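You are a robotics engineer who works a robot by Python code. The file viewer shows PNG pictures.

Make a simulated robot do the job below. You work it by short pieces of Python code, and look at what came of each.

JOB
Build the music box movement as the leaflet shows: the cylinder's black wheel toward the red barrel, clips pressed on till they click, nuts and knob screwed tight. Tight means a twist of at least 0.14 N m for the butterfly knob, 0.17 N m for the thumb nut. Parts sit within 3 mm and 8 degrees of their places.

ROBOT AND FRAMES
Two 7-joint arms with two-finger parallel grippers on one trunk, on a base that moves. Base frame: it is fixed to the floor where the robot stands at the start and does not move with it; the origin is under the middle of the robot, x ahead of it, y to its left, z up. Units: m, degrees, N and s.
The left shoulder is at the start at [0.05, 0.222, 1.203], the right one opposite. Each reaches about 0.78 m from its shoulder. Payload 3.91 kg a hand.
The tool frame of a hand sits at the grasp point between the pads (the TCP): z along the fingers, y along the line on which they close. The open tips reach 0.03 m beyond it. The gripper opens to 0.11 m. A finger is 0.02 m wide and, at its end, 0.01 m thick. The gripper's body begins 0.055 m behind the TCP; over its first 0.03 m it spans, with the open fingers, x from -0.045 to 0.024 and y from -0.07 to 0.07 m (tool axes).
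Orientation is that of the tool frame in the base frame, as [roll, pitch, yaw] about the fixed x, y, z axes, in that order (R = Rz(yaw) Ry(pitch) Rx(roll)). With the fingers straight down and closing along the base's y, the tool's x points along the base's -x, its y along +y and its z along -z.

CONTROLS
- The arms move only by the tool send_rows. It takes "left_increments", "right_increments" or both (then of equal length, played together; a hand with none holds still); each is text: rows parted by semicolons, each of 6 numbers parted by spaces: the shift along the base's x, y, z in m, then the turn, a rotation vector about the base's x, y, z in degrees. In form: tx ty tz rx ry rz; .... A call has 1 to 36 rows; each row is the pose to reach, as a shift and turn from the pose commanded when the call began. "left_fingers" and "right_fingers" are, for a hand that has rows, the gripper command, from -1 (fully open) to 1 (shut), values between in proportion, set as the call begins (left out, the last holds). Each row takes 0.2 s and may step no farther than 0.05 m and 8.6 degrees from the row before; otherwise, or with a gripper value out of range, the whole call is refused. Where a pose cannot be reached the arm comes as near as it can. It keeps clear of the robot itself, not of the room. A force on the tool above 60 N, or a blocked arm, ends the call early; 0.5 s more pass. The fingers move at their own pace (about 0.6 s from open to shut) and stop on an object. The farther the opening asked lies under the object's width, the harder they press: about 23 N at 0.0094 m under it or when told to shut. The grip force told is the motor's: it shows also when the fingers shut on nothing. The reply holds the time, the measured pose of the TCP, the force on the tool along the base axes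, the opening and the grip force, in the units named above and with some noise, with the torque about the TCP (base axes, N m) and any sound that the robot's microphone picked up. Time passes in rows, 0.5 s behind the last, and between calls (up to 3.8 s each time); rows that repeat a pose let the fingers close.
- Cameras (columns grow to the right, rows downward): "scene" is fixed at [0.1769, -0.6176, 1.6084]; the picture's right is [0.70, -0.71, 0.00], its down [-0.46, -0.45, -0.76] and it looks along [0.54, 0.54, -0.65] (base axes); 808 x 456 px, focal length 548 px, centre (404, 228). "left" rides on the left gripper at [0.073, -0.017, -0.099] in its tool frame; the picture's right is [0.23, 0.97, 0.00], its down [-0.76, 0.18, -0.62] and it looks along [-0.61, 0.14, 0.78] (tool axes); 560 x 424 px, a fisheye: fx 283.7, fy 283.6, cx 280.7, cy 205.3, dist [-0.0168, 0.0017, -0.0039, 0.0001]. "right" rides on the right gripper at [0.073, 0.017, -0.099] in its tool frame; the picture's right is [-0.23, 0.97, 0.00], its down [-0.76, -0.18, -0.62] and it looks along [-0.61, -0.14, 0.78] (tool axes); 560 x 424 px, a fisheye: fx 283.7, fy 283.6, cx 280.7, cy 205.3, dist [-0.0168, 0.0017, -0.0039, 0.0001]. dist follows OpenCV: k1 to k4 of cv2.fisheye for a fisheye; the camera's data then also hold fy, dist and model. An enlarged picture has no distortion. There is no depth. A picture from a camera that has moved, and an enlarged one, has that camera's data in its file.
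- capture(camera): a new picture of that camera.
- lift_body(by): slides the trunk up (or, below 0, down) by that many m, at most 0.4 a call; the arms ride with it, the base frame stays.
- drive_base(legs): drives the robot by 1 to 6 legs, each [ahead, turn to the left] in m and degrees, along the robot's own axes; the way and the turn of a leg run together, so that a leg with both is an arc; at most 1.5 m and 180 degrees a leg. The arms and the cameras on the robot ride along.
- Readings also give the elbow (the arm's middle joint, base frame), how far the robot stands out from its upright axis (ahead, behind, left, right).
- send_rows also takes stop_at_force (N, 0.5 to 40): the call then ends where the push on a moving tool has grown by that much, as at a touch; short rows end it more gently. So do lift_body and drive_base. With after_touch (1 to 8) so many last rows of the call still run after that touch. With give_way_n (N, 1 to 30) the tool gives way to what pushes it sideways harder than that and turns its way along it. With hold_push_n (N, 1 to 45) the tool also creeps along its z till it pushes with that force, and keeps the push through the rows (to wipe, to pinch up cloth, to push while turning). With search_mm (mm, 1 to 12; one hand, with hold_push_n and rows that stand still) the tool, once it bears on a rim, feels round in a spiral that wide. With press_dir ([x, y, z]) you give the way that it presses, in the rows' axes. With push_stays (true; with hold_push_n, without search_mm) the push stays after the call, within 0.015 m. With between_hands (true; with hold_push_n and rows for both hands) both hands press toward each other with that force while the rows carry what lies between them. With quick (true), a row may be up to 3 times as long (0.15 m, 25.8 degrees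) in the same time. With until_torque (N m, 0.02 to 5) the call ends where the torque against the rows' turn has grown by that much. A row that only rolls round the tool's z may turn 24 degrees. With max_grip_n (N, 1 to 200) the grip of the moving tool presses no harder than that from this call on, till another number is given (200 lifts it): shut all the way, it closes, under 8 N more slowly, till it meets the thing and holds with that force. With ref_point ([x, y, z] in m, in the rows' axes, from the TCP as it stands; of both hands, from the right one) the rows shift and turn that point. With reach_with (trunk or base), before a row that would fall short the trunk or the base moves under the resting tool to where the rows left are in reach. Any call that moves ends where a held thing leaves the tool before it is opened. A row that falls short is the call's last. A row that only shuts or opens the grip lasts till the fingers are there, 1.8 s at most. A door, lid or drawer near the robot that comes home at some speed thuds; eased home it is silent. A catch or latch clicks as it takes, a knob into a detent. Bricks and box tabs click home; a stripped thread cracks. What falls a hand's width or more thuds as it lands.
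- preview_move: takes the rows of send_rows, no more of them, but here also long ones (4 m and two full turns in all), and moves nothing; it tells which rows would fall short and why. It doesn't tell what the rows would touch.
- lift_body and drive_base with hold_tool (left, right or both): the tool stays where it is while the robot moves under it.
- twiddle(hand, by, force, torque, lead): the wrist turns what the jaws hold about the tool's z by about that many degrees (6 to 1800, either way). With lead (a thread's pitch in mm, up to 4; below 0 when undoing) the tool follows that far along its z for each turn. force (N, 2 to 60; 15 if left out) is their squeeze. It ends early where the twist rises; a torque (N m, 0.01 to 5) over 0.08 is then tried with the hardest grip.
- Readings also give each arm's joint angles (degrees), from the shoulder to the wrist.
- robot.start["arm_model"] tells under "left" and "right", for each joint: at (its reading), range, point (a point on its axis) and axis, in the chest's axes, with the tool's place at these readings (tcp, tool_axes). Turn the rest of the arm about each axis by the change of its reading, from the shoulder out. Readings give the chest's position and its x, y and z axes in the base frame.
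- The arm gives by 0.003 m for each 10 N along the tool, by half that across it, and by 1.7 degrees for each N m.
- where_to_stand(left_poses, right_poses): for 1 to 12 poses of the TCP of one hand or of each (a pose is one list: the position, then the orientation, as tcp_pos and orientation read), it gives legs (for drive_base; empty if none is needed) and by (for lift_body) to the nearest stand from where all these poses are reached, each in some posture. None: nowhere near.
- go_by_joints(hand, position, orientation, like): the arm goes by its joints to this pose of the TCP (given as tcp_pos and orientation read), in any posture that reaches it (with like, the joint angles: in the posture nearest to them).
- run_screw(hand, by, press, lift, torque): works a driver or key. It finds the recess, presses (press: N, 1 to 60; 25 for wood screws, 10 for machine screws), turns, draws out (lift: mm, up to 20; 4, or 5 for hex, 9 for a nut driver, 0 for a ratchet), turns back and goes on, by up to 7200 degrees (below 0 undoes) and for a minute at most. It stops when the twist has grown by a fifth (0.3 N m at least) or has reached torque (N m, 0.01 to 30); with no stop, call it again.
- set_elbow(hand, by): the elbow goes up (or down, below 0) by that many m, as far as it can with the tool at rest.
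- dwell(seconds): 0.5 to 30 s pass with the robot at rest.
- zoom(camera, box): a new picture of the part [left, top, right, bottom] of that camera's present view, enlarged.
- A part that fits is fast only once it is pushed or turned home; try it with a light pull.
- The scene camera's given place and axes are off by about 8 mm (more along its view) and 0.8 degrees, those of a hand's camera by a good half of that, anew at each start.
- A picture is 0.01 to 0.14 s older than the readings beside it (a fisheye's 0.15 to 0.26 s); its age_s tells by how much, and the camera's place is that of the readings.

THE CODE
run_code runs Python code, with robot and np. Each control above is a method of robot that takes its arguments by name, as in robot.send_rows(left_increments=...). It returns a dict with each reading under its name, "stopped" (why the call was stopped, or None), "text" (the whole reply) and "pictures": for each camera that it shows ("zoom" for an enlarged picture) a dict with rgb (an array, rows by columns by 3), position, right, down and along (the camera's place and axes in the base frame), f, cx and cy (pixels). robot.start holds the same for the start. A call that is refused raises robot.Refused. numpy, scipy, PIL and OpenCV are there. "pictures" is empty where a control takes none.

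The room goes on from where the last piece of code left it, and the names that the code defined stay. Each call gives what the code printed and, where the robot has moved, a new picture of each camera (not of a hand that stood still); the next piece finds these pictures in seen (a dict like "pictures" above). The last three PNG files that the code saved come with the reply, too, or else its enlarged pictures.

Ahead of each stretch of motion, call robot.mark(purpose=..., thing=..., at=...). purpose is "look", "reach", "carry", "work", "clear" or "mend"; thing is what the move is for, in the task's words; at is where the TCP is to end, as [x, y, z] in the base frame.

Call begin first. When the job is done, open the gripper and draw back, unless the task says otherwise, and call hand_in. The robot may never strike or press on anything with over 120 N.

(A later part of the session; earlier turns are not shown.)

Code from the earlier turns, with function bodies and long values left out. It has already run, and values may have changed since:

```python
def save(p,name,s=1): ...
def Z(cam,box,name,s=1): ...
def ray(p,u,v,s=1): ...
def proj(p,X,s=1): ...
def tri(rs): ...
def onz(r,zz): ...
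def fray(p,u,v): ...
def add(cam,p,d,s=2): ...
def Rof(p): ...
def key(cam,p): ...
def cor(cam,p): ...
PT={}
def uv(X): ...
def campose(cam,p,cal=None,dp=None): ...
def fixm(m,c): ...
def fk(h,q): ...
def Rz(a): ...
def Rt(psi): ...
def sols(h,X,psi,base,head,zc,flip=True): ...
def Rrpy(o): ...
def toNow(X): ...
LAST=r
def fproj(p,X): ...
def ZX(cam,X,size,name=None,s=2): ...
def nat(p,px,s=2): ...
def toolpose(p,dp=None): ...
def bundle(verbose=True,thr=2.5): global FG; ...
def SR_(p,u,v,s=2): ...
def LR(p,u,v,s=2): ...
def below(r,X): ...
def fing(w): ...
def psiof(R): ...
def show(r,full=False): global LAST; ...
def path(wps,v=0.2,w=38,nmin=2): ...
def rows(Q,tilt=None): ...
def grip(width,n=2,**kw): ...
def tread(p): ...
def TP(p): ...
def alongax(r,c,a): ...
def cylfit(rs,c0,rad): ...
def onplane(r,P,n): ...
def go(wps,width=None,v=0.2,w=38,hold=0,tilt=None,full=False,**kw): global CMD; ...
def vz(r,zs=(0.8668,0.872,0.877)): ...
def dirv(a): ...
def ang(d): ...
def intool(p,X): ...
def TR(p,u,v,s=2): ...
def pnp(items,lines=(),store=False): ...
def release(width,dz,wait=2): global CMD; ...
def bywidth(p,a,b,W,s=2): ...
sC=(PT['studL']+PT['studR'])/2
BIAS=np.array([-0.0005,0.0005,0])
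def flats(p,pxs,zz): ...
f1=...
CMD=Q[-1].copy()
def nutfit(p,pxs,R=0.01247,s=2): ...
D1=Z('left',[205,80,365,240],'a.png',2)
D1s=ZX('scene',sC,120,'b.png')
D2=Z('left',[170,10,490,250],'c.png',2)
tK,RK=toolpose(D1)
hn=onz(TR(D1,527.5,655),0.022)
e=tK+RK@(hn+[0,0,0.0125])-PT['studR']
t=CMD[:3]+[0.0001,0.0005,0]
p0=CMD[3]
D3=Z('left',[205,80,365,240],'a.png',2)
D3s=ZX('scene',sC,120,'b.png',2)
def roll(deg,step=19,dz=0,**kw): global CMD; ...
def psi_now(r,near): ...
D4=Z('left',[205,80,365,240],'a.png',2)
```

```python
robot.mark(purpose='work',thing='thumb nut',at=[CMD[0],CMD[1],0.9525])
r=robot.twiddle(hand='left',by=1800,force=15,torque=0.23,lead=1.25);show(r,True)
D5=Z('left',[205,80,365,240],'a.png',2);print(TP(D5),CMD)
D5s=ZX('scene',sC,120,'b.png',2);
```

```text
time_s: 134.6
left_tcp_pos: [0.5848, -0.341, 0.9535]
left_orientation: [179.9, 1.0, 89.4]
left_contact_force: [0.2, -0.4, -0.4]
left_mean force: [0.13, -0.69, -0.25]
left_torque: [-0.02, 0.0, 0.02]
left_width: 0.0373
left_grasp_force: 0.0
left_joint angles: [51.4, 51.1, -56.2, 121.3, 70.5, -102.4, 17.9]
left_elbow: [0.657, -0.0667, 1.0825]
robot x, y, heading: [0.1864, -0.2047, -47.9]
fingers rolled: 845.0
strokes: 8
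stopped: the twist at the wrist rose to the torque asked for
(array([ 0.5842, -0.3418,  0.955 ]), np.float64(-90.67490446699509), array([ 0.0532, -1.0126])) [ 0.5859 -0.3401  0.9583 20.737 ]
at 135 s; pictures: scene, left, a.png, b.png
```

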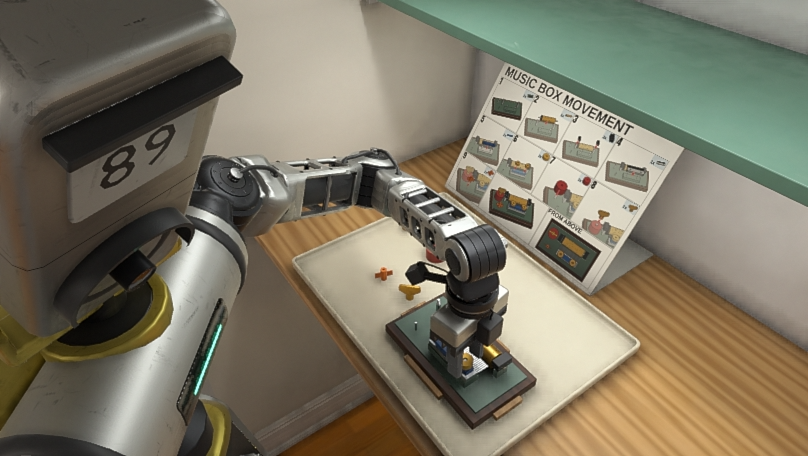

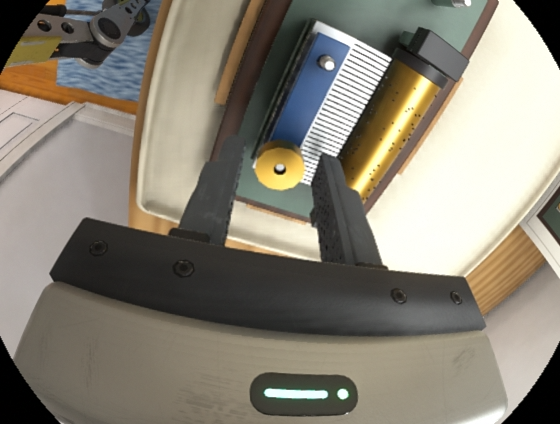

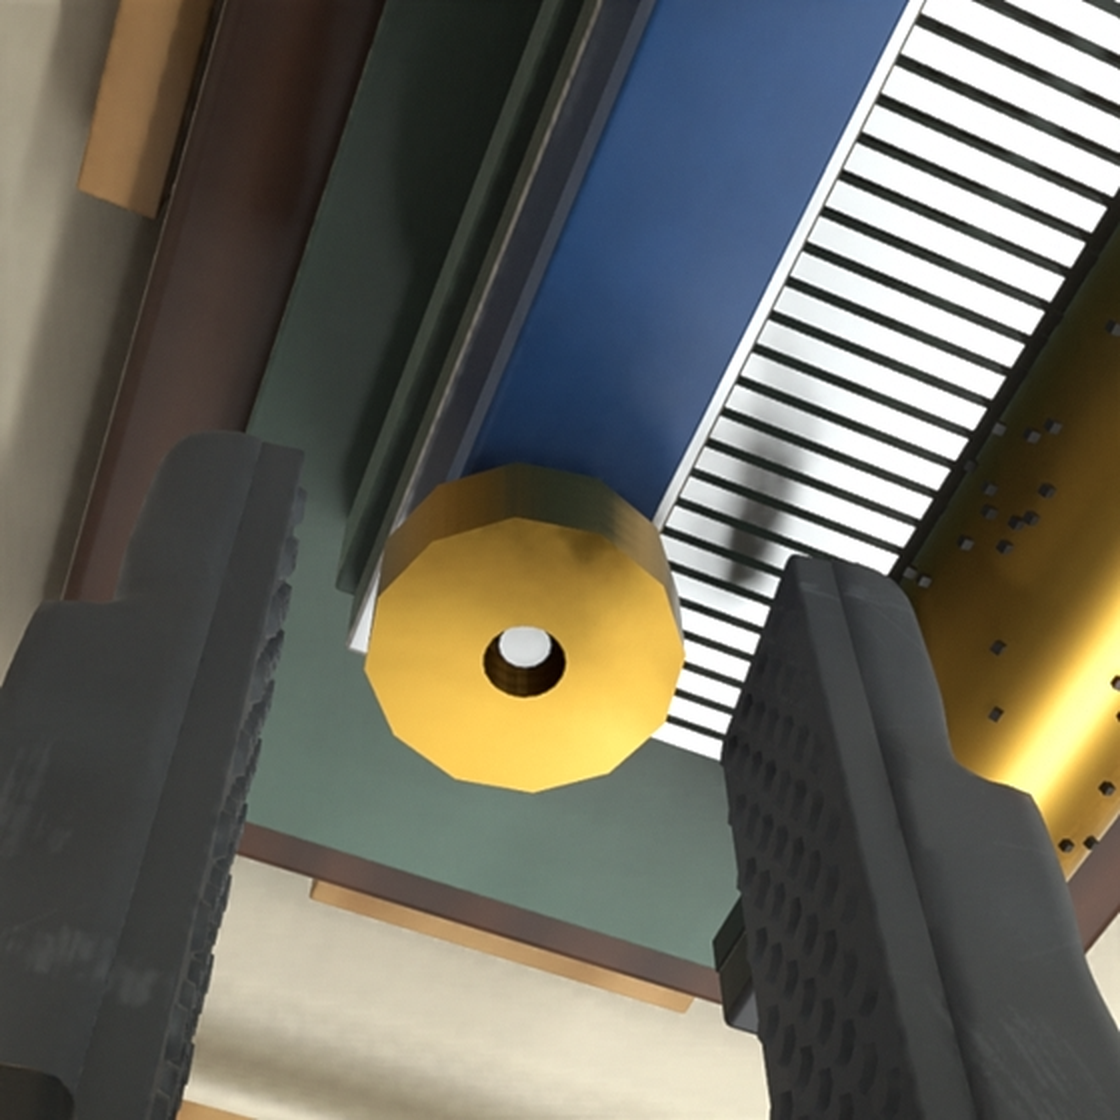

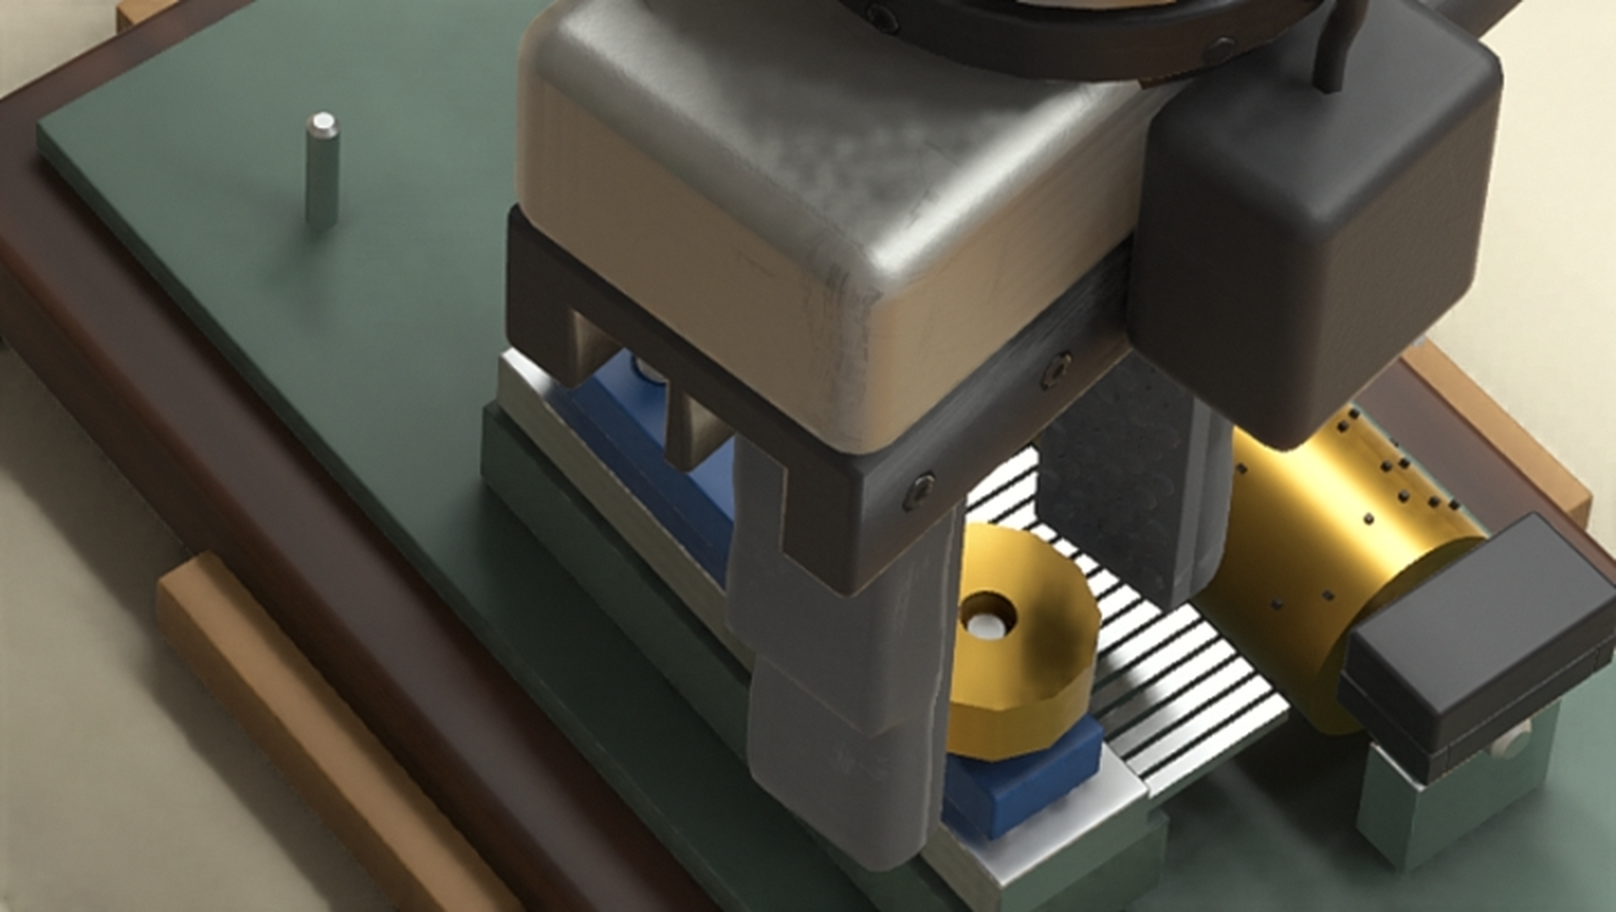

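```python
print('nut top',below(SR_(D5s,989,615),PT['studR']))
def resync(p,near):
    global CMD
    t,R=toolpose(p);R2=Rrpy(LAST['left_orientation'])
    CMD=np.r_[(t+LAST['left_tcp_pos'])/2,psi_now(LAST,near)]
    a,b=np.degrees((R[:2,2]+R2[:2,2])/2);return [-b,a]
tl=resync(D5,-90);print(CMD,tl)
x0,y0,z0,p0=CMD;n1=PT['nut1'];pn=f1[2]-60
tl=list((Rz(pn-p0)@np.r_[tl,0])[:2])
W=[[x0,y0,0.975,p0],[x0,y0,1.0,p0],[n1[0],n1[1],0.975,pn],[n1[0],n1[1],0.935,pn],[n1[0],n1[1],0.915,pn]]
print(robot.preview_move(left_increments=rows(path(W,0.18),tl))['text'])
robot.mark(purpose='reach',thing='thumb nut',at=[n1[0],n1[1],0.915])
go(W,width=0.034,v=0.18,hold=1,tilt=tl,full=True)
C1=Z('left',[205,80,365,240],'a.png',2);print(TP(C1),CMD)
E1s=ZX('scene',sC,100,'b.png',2);
```

```text
nut top [ 0.5858 -0.3416  0.9324]
[  0.5845  -0.3414   0.9543 -90.5983] [np.float64(1.006752434482944), np.float64(0.07137407060389657)]
every row is in reach
time_s: 138.1
left_tcp_pos: [0.7965, -0.0181, 0.9152]
left_orientation: [-180.0, 0.0, 131.6]
left_contact_force: [0.1, -0.4, 0.7]
left_torque: [0.0, 0.0, -0.01]
left_width: 0.0345
left_grasp_force: 0.2
left_joint angles: [43.3, 102.7, -71.8, 93.8, 98.5, -62.0, -10.0]
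left_elbow: [0.5837, 0.1234, 1.2392]
left joints allow a turn about the tool's z of: [160.0, -180.0]
robot x, y, heading: [0.1864, -0.2047, -47.9]
(array([ 0.7949, -0.0176,  0.9162]), np.float64(-48.44105614198221), array([-0.064 , -0.0003])) [  0.7947  -0.0181   0.915  -48.3639]
at 138 s; pictures: scene, left, a.png, b.png
```

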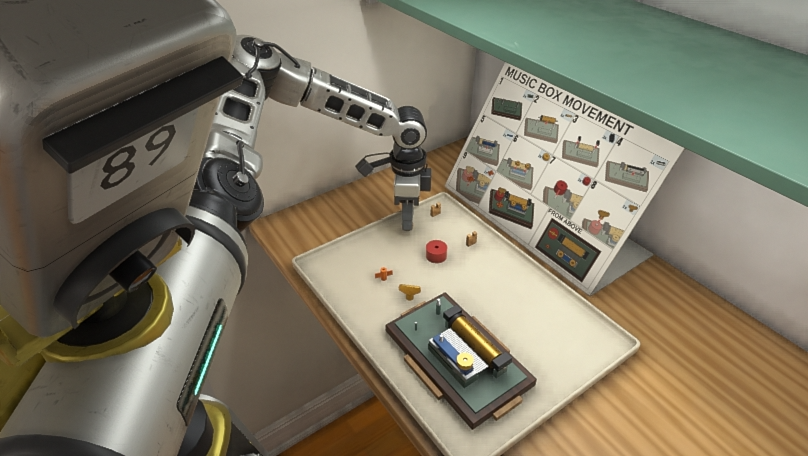

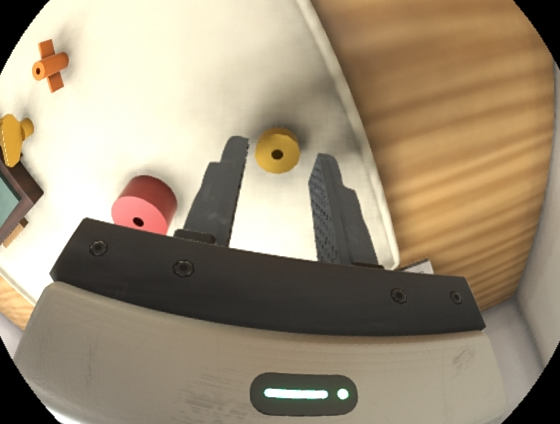

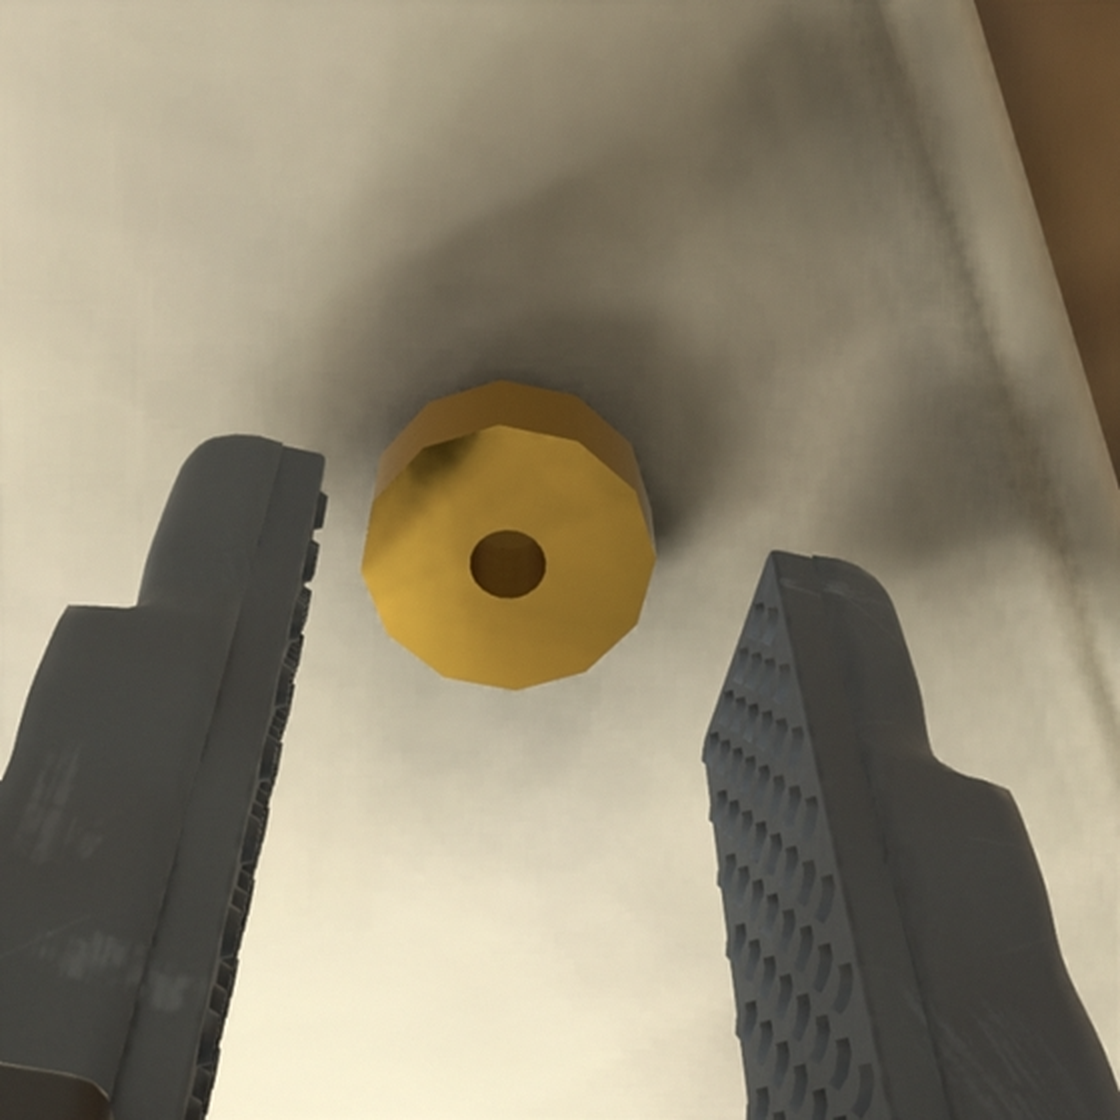

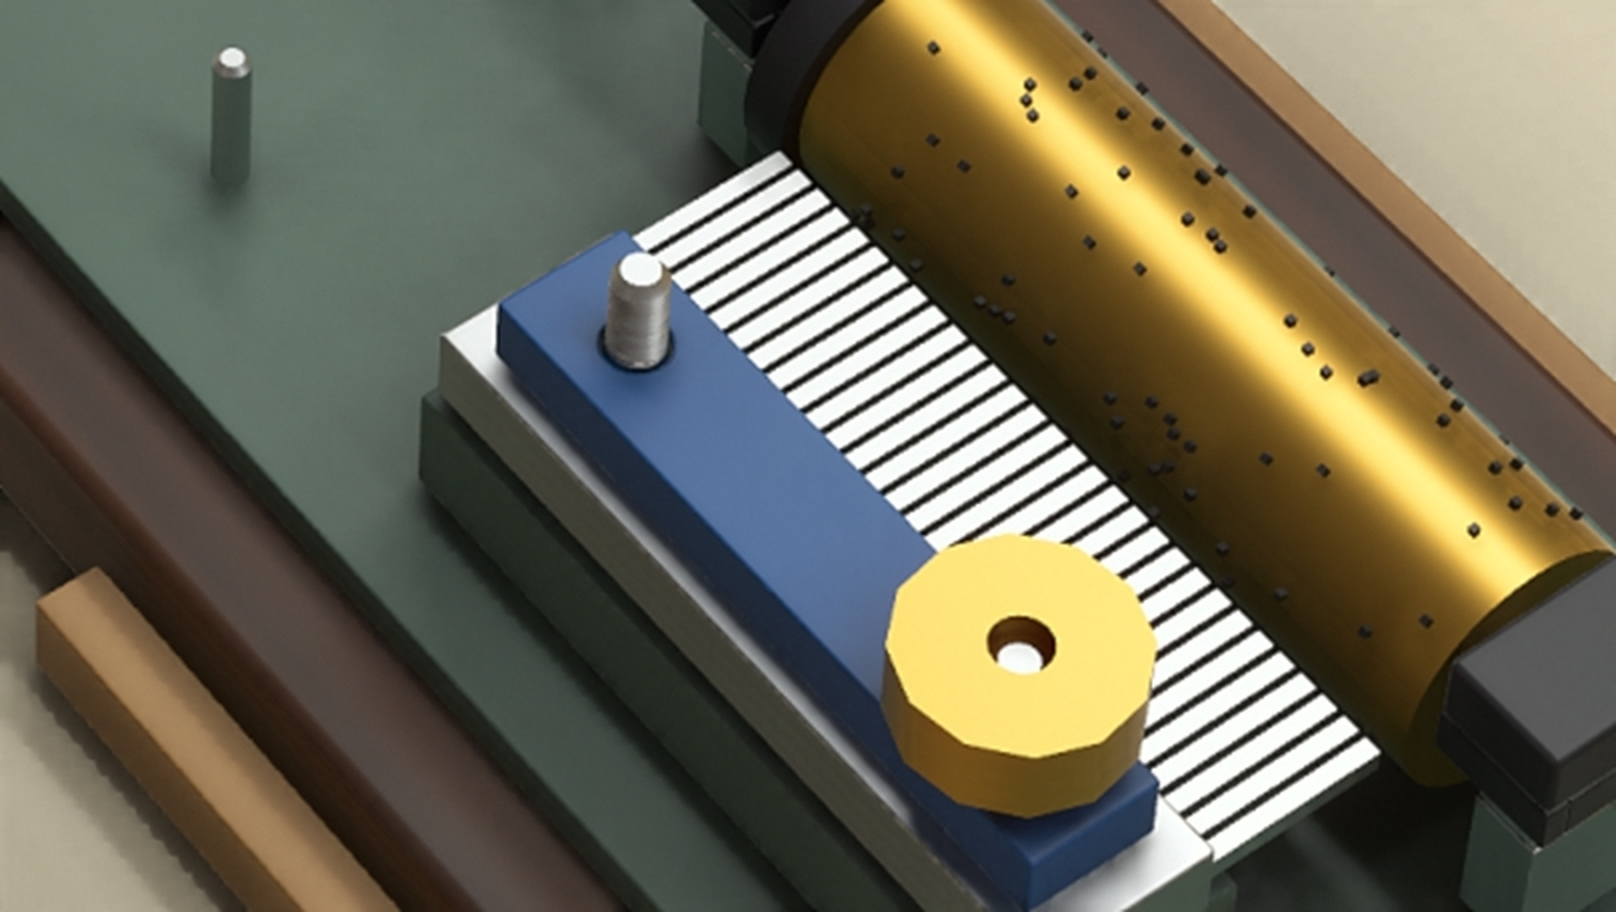

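```python
m,a=nutfit(C1,[(502,425),(578,441),(636,491),(657,558),(639,623),(586,672),(515,690),(443,678),(385,636),(362,571),(373,502),(425,447)]);print(m,a)
m=onz(TR(C1,508,564.5),0.0358);print(m)
e=Rt(CMD[3])@[m[0],m[1]-0.0003,0]
tg=[CMD[0]+0.8*e[0],CMD[1]+0.8*e[1],0.901,CMD[3]+0.5]
robot.mark(purpose='reach',thing='thumb nut',at=tg[:3])
r=go([tg],v=0.025,stop_at_force=5)
if not r['stopped']: grip(0.0,2)
C3=Z('left',[205,80,365,240],'a.png',2);print(TP(C3),CMD)
```

```text
[ 0.0003 -0.0014  0.0364] -0.558348808620508
[ 0.0006 -0.0015  0.0358]
t 139.5 tcp [0.7947, -0.0183, 0.9015] [-179.9, 0.0, 132.1] F [-0.1, -0.9, -0.3] w 0.0345 g 0.1 stop None ["left joints allow a turn about the tool's z of: [160.0, -180.0]"]
t 140.3 tcp [0.7947, -0.0183, 0.9014] [-180.0, 0.0, 132.1] F [-0.1, 0.1, 0.0] w 0.0235 g 22.9 stop None ["left joints allow a turn about the tool's z of: [160.0, -180.0]"]
(array([ 0.7932, -0.0187,  0.9016]), np.float64(-47.91215102780325), array([-0.1055, -0.0083])) [  0.7934  -0.0187   0.901  -47.8639]
at 140 s; pictures: scene, left, a.png
```

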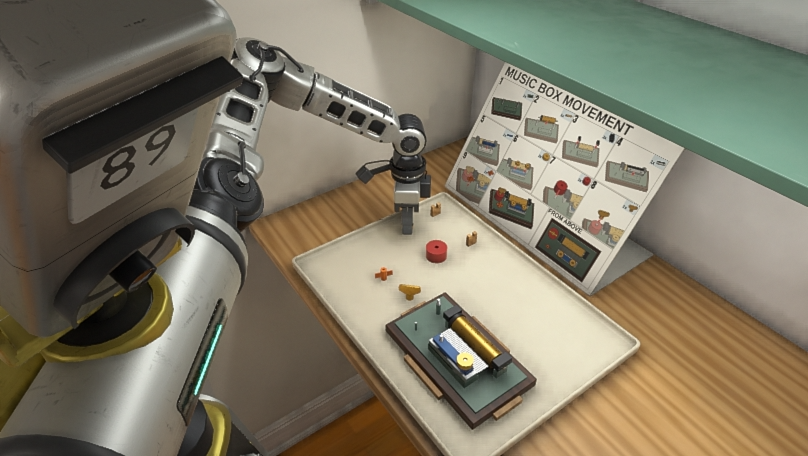

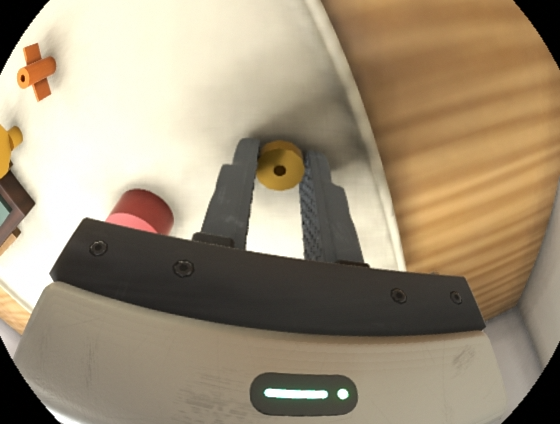

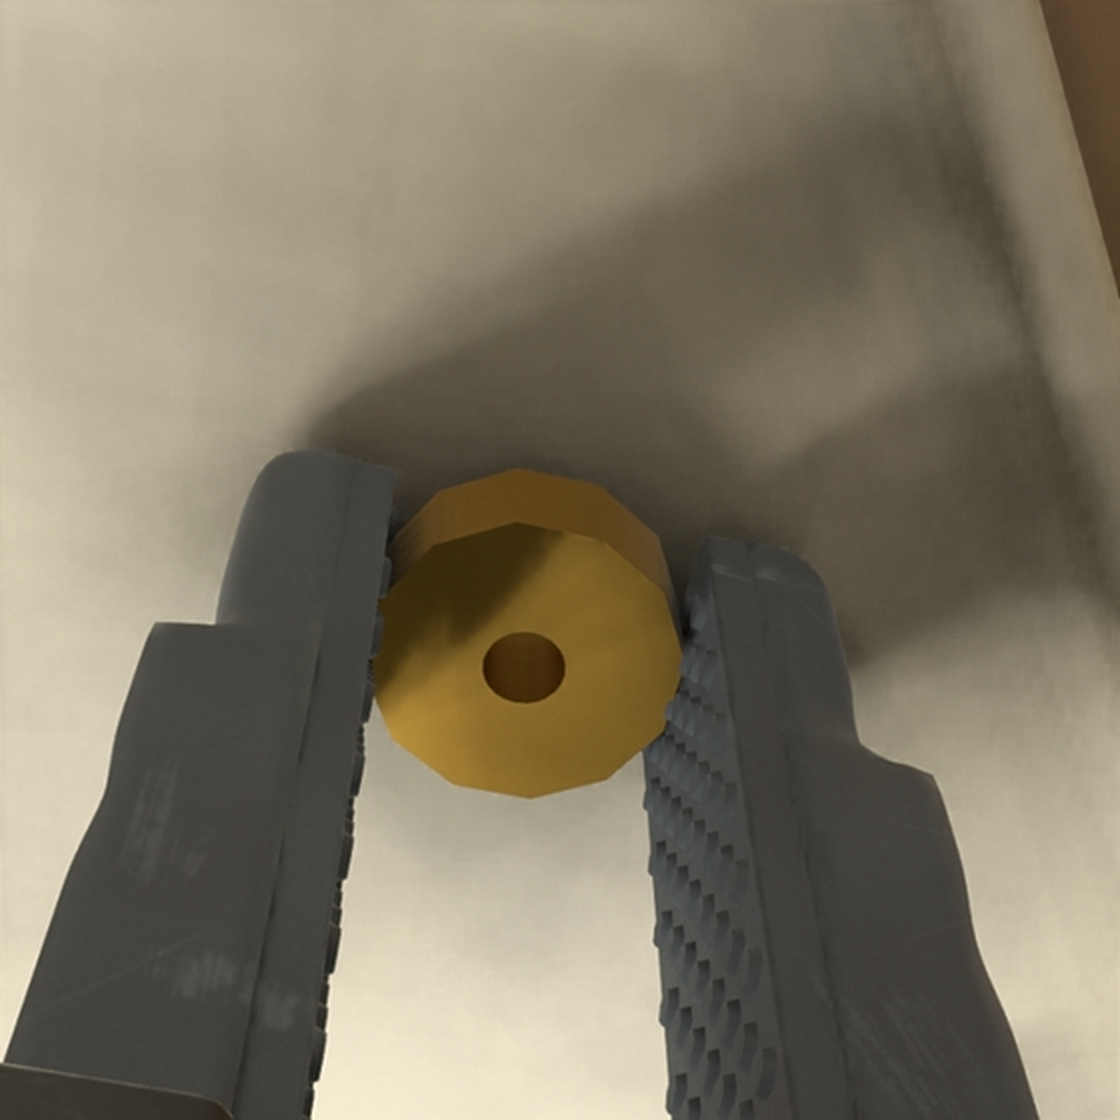

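```python
hn=onz(TR(C3,524,667.5),0.0218);print(hn);psi=20.
t=PT['studL']-Rt(psi)@np.array([hn[0],hn[1],0])+BIAS+[0.0002,0.0002,0];zt=sC[2]+hn[2]+0.0125+0.004
robot.mark(purpose='carry',thing='thumb nut',at=[t[0],t[1],zt])
x0,y0,_,p0=CMD
go([[x0,y0,0.92,p0],[x0-0.01,y0-0.015,0.975,p0+5],[t[0],t[1],1.0,psi],[t[0],t[1],0.982,psi],[t[0],t[1],zt,psi]],v=0.16,hold=2,full=True)
D1=Z('left',[205,80,365,240],'a.png',2);print(TP(D1),CMD)
D1s=ZX('scene',sC,120,'b.png');
D2=Z('left',[90,0,440,260],'c.png',2)
```

```text
[-0.0006  0.0002  0.0218]
time_s: 143.8
left_tcp_pos: [0.5962, -0.2859, 0.9678]
left_orientation: [-180.0, -0.2, -160.4]
left_contact_force: [-1.0, -0.2, -0.5]
left_mean force: [0.21, 0.32, -0.96]
left_torque: [-0.02, 0.0, -0.02]
left_width: 0.0235
left_grasp_force: 22.8
left_joint angles: [51.2, 64.1, -55.6, 128.7, 76.7, -98.7, 126.0]
left_elbow: [0.6551, -0.0049, 1.1204]
left joints allow a turn about the tool's z of: [300.0, -50.0]
robot x, y, heading: [0.1864, -0.2047, -47.9]
(array([ 0.5938, -0.2871,  0.9687]), np.float64(19.684155128232494), array([0.0285, 0.0114])) [ 0.5943 -0.2858  0.9679 20.    ]
at 144 s; pictures: scene, left, a.png, b.png, c.png
```

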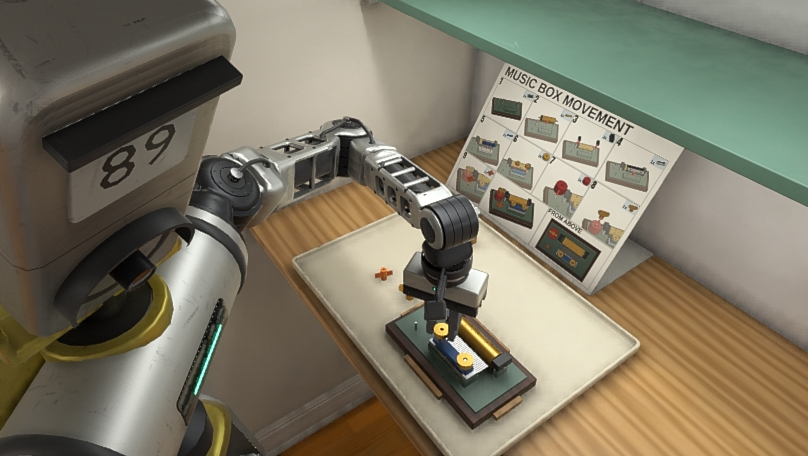

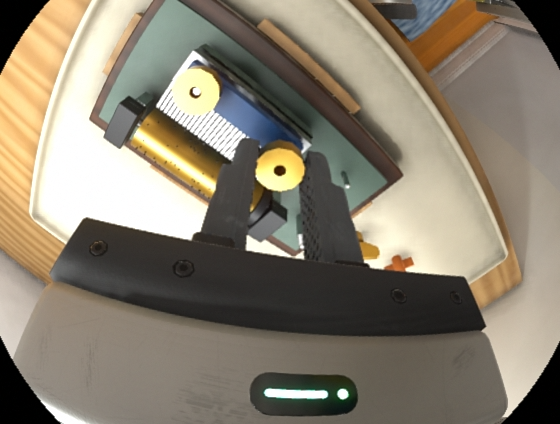

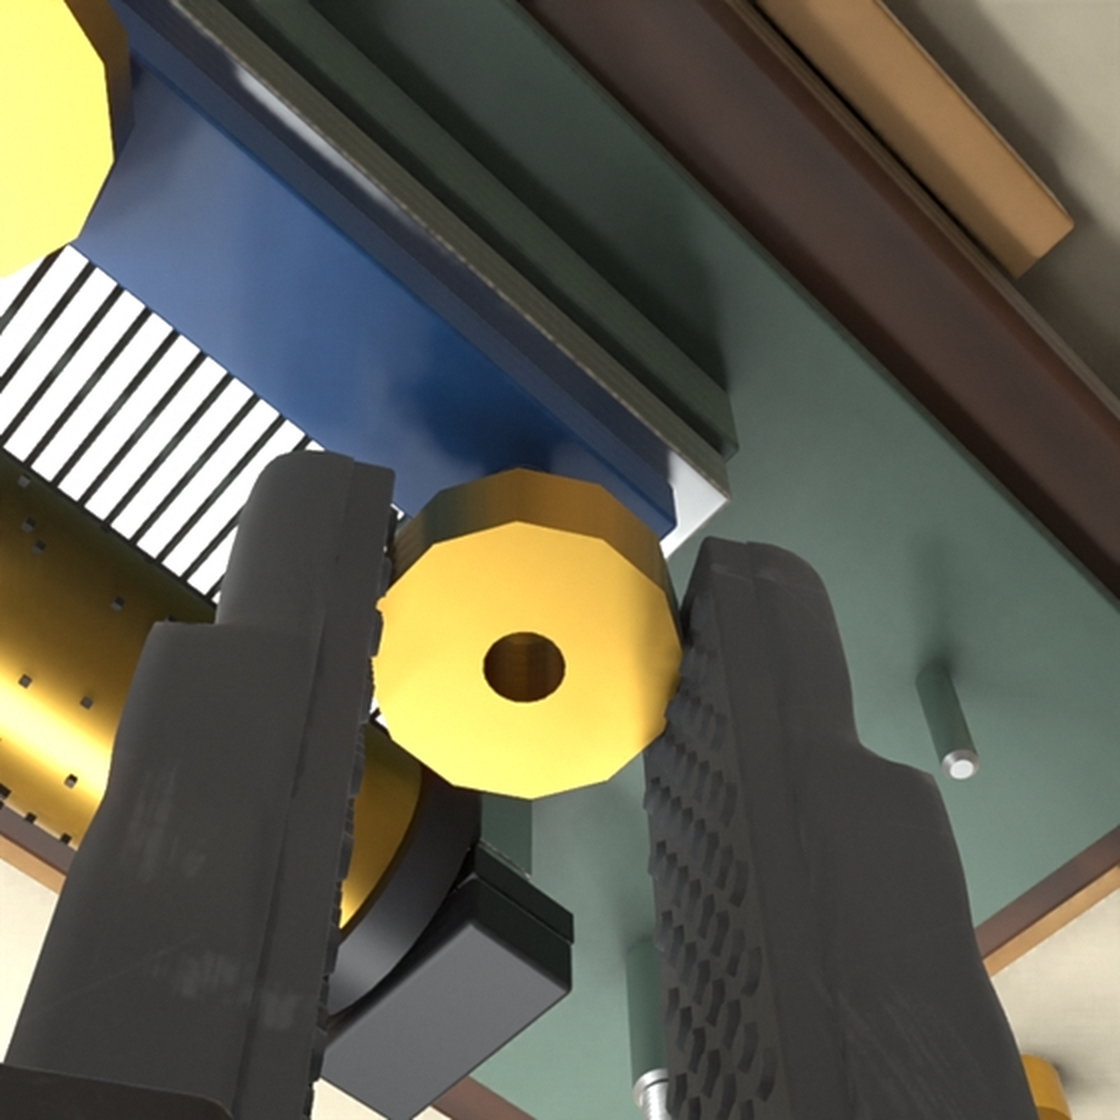

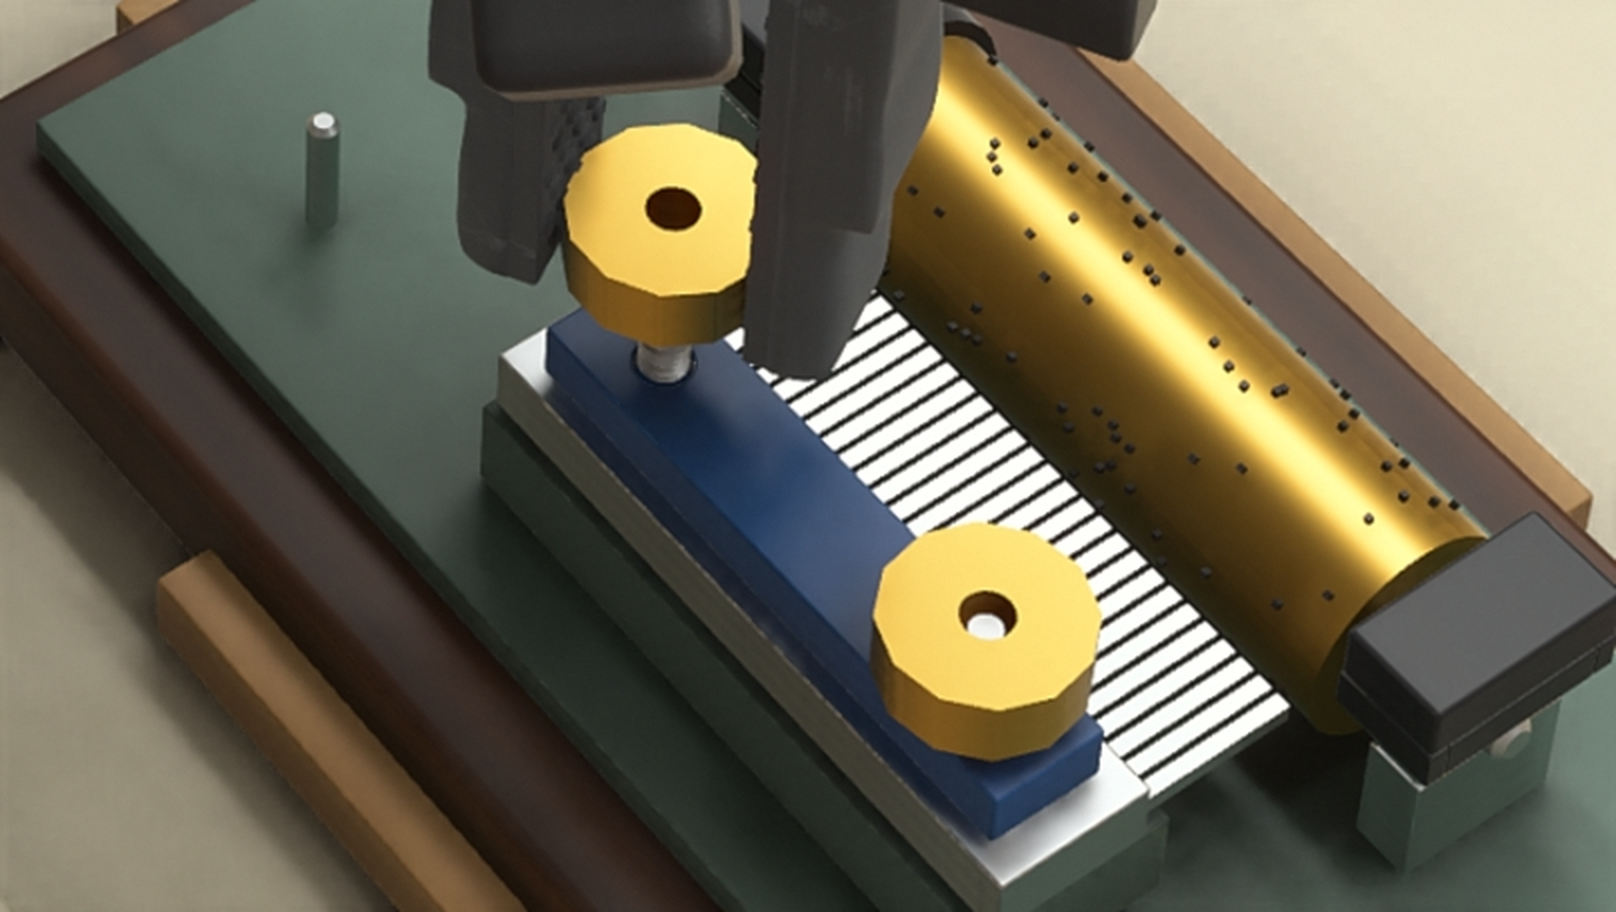

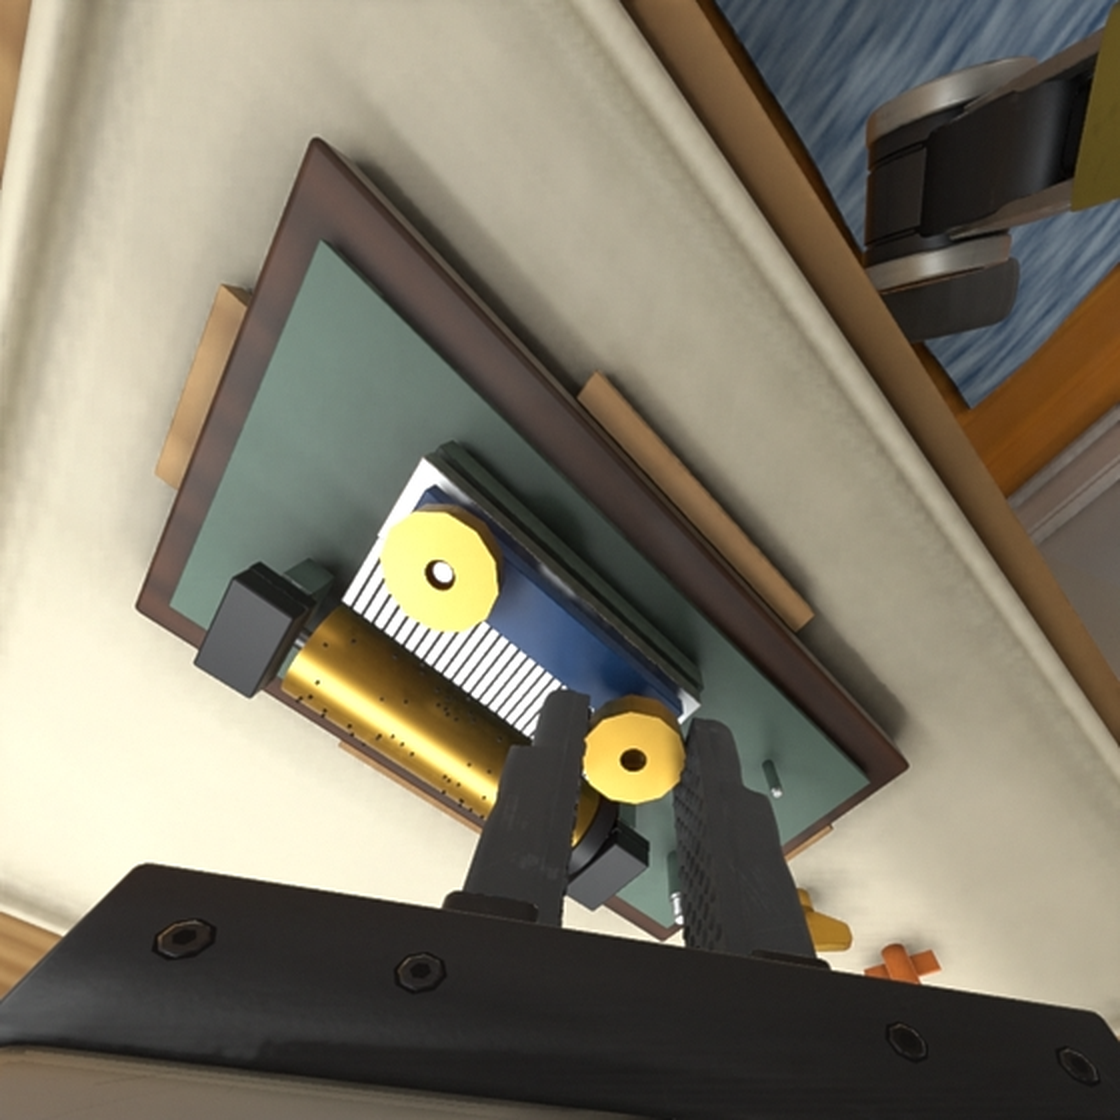

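```python
pnp([(D1,'benchFL',(738,449)),(D1,'pin',(961.5,769)),(D2,'plateFR',(319,241)),(D2,'plateFL',(869,783)),(D2,'plateBR',(169,607)),(D2,'studR',(442.5,571.5)),(D2,'plateBL',(668,928))],[],False)
tK,RK=toolpose(D1)
e1=tK+RK@(hn+[0,0,0.0125])-PT['studL'];print('nut bottom - stud',e1)
e2=onz(SR_(D1s,673.5,208.5),tK[2]-0.022)-onz(SR_(D3s,667.5,299),sC[2]);print('scene',e2)
e=(e1+e2)/2;e[2]=0
if np.linalg.norm(e)<0.0012:
    t=CMD[:3]-0.6*e;p0=CMD[3]
    robot.mark(purpose='carry',thing='thumb nut',at=[t[0],t[1],0.9575])
    r=go([[t[0],t[1],t[2]-0.001,p0],[t[0],t[1],t[2]-0.003,p0],[t[0],t[1],0.9555,p0]],v=0.01,stop_at_force=4)
    D3=Z('left',[205,80,365,240],'a.png',1.5);print(TP(D3),CMD)
    D3s2=ZX('scene',sC,120,'b.png',1.5);
```

```text
pnp res mm [-0.11 -0.05 -0.14 -0.05  0.19 -0.04  0.31 -0.22 -0.01 -0.14 -0.01  0.35 -0.2   0.13] dp [ 0.79  1.01 -1.15  1.53  1.47 -3.24]
tool (array([ 0.5945, -0.2861,  0.9676]), np.float64(19.498667169982816), array([-0.0553,  0.099 ])) -CMD [ 0.19 -0.32 -0.34]
nut bottom - stud [-0.0001  0.0004  0.0036]
scene [0.0001 0.     0.016 ]
t 145.9 tcp [0.5942, -0.2842, 0.9571] [-180.0, -0.2, -160.4] F [0.0, 0.0, 0.5] w 0.0235 g 22.5 stop stopped in row 8 (left hand): the force on the tool changed by as much as was asked; the commanded pose now lies on the row's line, as far along as the tool got ["left joints allow a turn about the tool's z of: [300.0, -50.0]", "stopped in row 8 (left hand): the force on the tool changed by as much as was asked; the commanded pose now lies on the row's line, as far along as the tool got"]
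(array([ 0.5938, -0.2863,  0.958 ]), np.float64(19.63574123081622), array([-0.0573, -0.0793])) [ 0.5944 -0.2859  0.9571 20.    ]
at 146 s; pictures: scene, left, a.png, b.png
```

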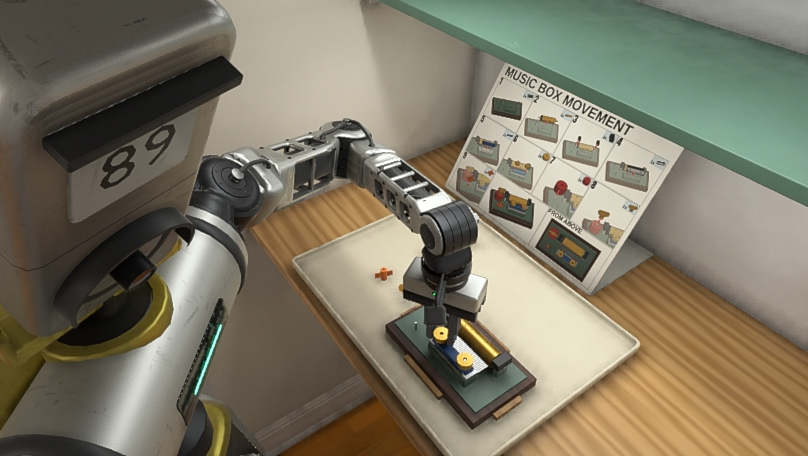

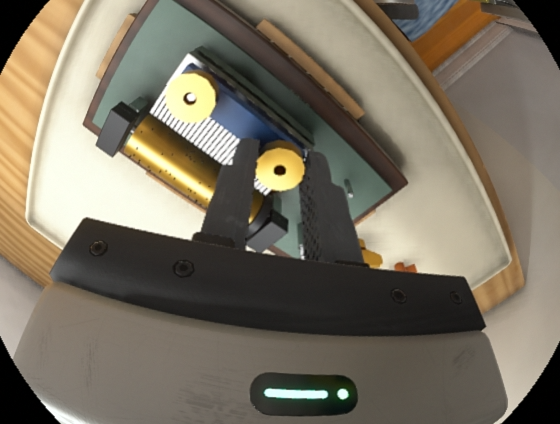

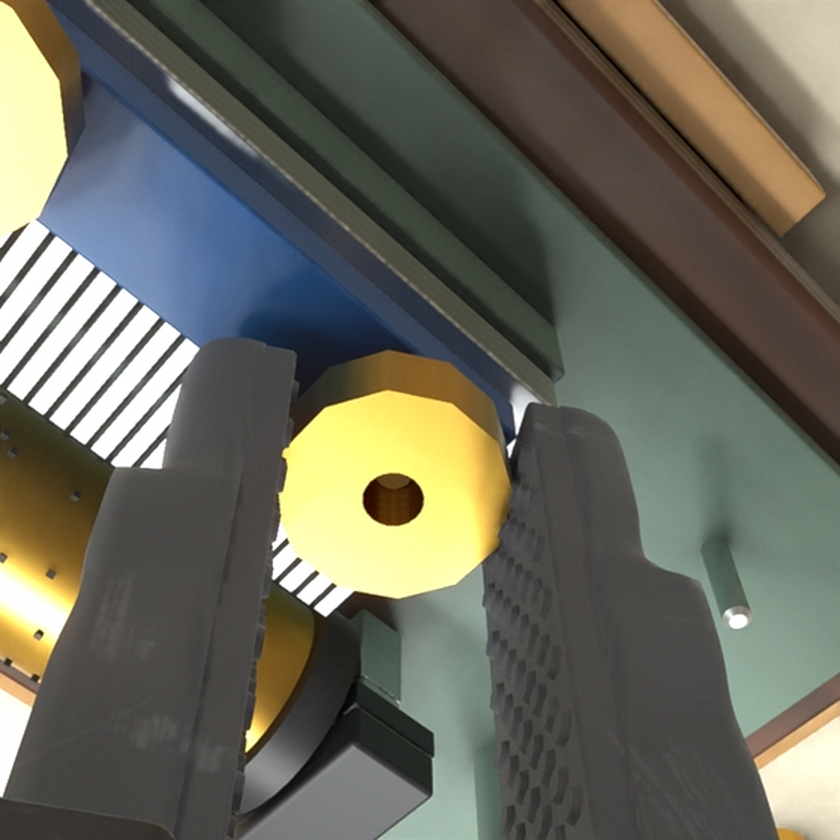

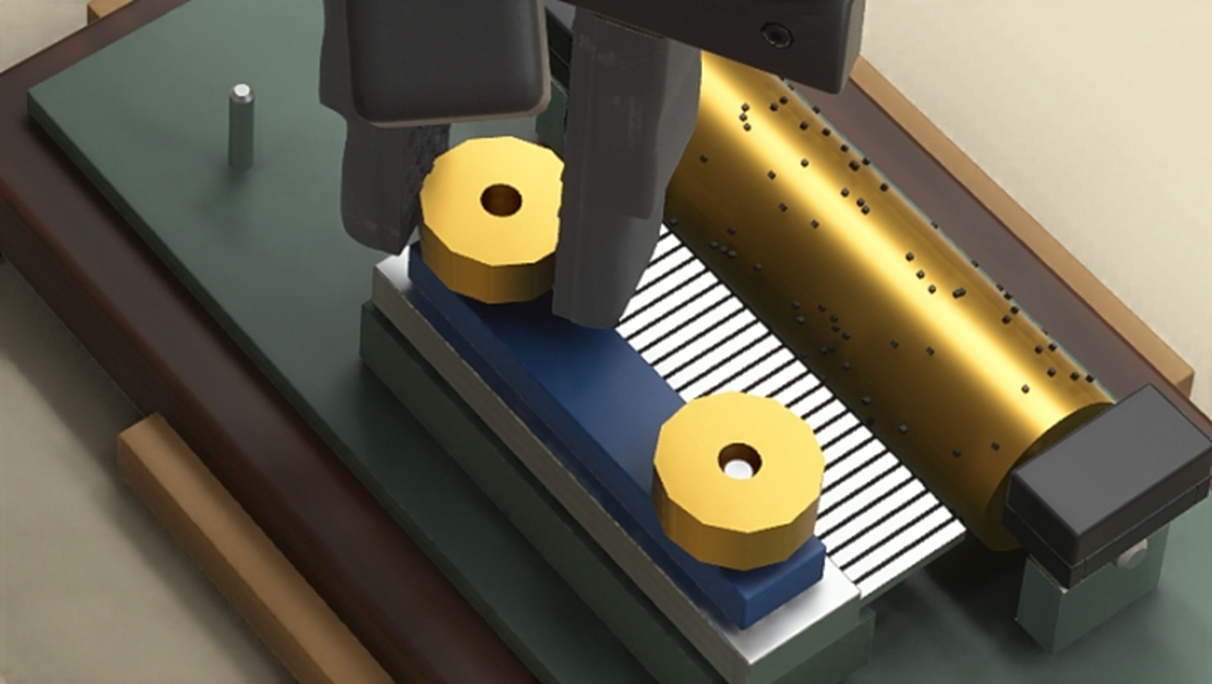

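```python
robot.mark(purpose='work',thing='thumb nut',at=[CMD[0],CMD[1],0.954])
r=roll(275,hold_push_n=4,until_torque=0.15)
D4=Z('left',[205,80,365,240],'a.png',1.5);print(TP(D4),CMD)
```

```text
every row is in reach
time_s: 149.5
left_tcp_pos: [0.593, -0.2862, 0.9569]
left_orientation: [-180.0, -0.1, -75.3]
left_contact_force: [0.9, -0.1, 3.3]
left_torque: [0.02, 0.04, 0.03]
left_width: 0.0235
left_grasp_force: 23.1
left_joint angles: [58.2, 66.2, -66.2, 128.5, 76.8, -93.1, -148.2]
left_elbow: [0.6616, -0.0042, 1.1348]
left joints allow a turn about the tool's z of: [20.0, -320.0]
robot x, y, heading: [0.1864, -0.2047, -47.9]
(array([ 0.5946, -0.286 ,  0.9565]), np.float64(104.68994250693981), array([ 0.045 , -0.1213])) [ 0.5944 -0.2859  0.9571 20.    ]
at 149 s; pictures: scene, left, a.png
```

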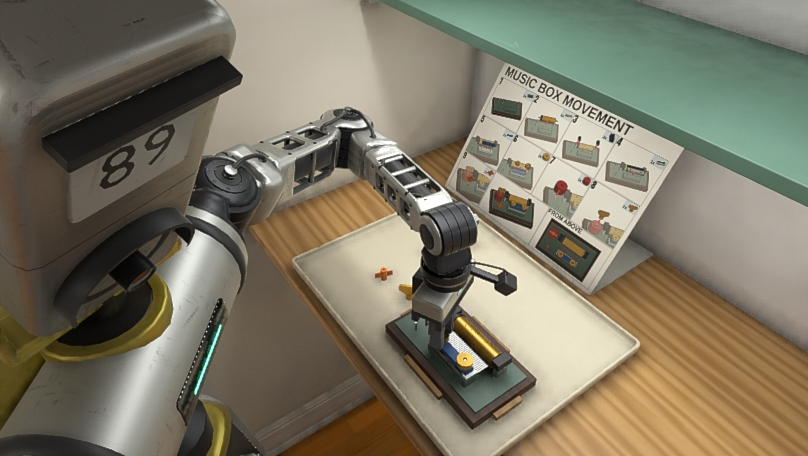

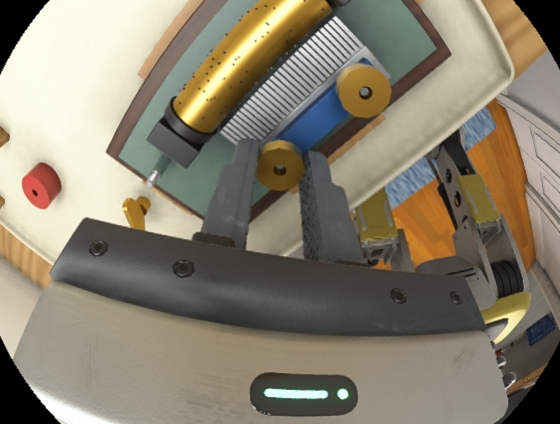

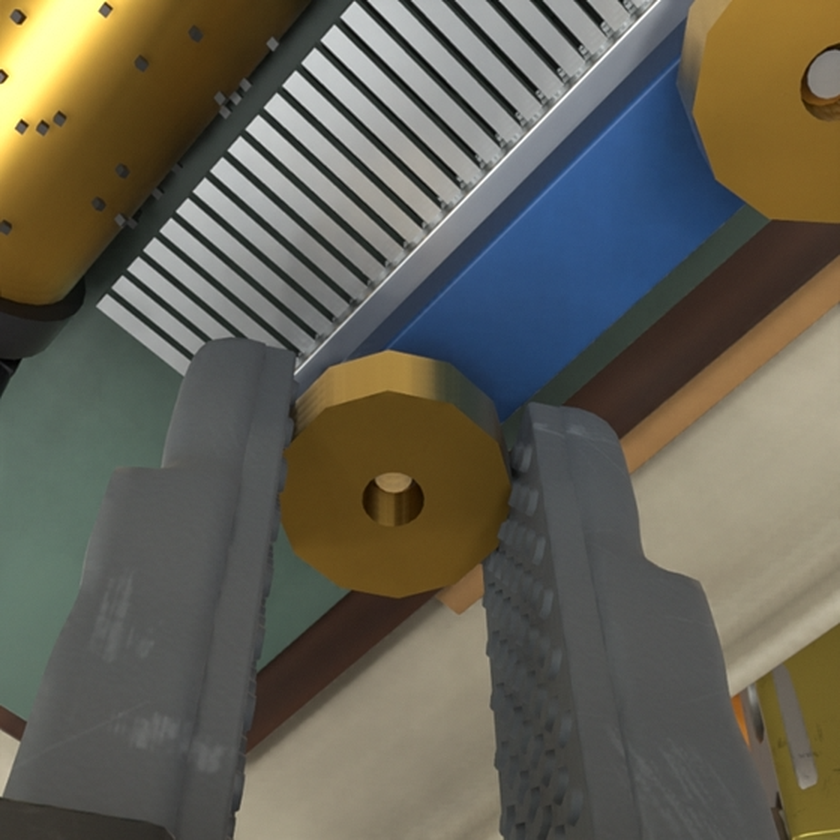

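```python
r=robot.twiddle(hand='left',by=1800,force=15,torque=0.23,lead=1.0);show(r,True)
D5=Z('left',[205,80,365,240],'a.png',2);print(TP(D5),CMD)
D5s=ZX('scene',sC,120,'b.png',2);
```

```text
time_s: 191.5
left_tcp_pos: [0.5943, -0.2859, 0.9548]
left_orientation: [-180.0, 0.6, 61.7]
left_contact_force: [0.3, 0.8, 0.5]
left_mean force: [0.16, 0.14, -0.4]
left_torque: [-0.01, -0.03, 0.01]
left_width: 0.0373
left_grasp_force: 0.1
left_joint angles: [40.2, 61.1, -45.5, 128.4, 72.0, -101.6, -14.2]
left_elbow: [0.6481, -0.005, 1.088]
robot x, y, heading: [0.1864, -0.2047, -47.9]
fingers rolled: 823.0
strokes: 8
stopped: the twist at the wrist rose to the torque asked for
(array([ 0.5954, -0.2851,  0.9552]), np.float64(-118.36275405991373), array([-0.2543, -0.5036])) [ 0.5944 -0.2859  0.9571 20.    ]
at 192 s; pictures: scene, left, a.png, b.png
```

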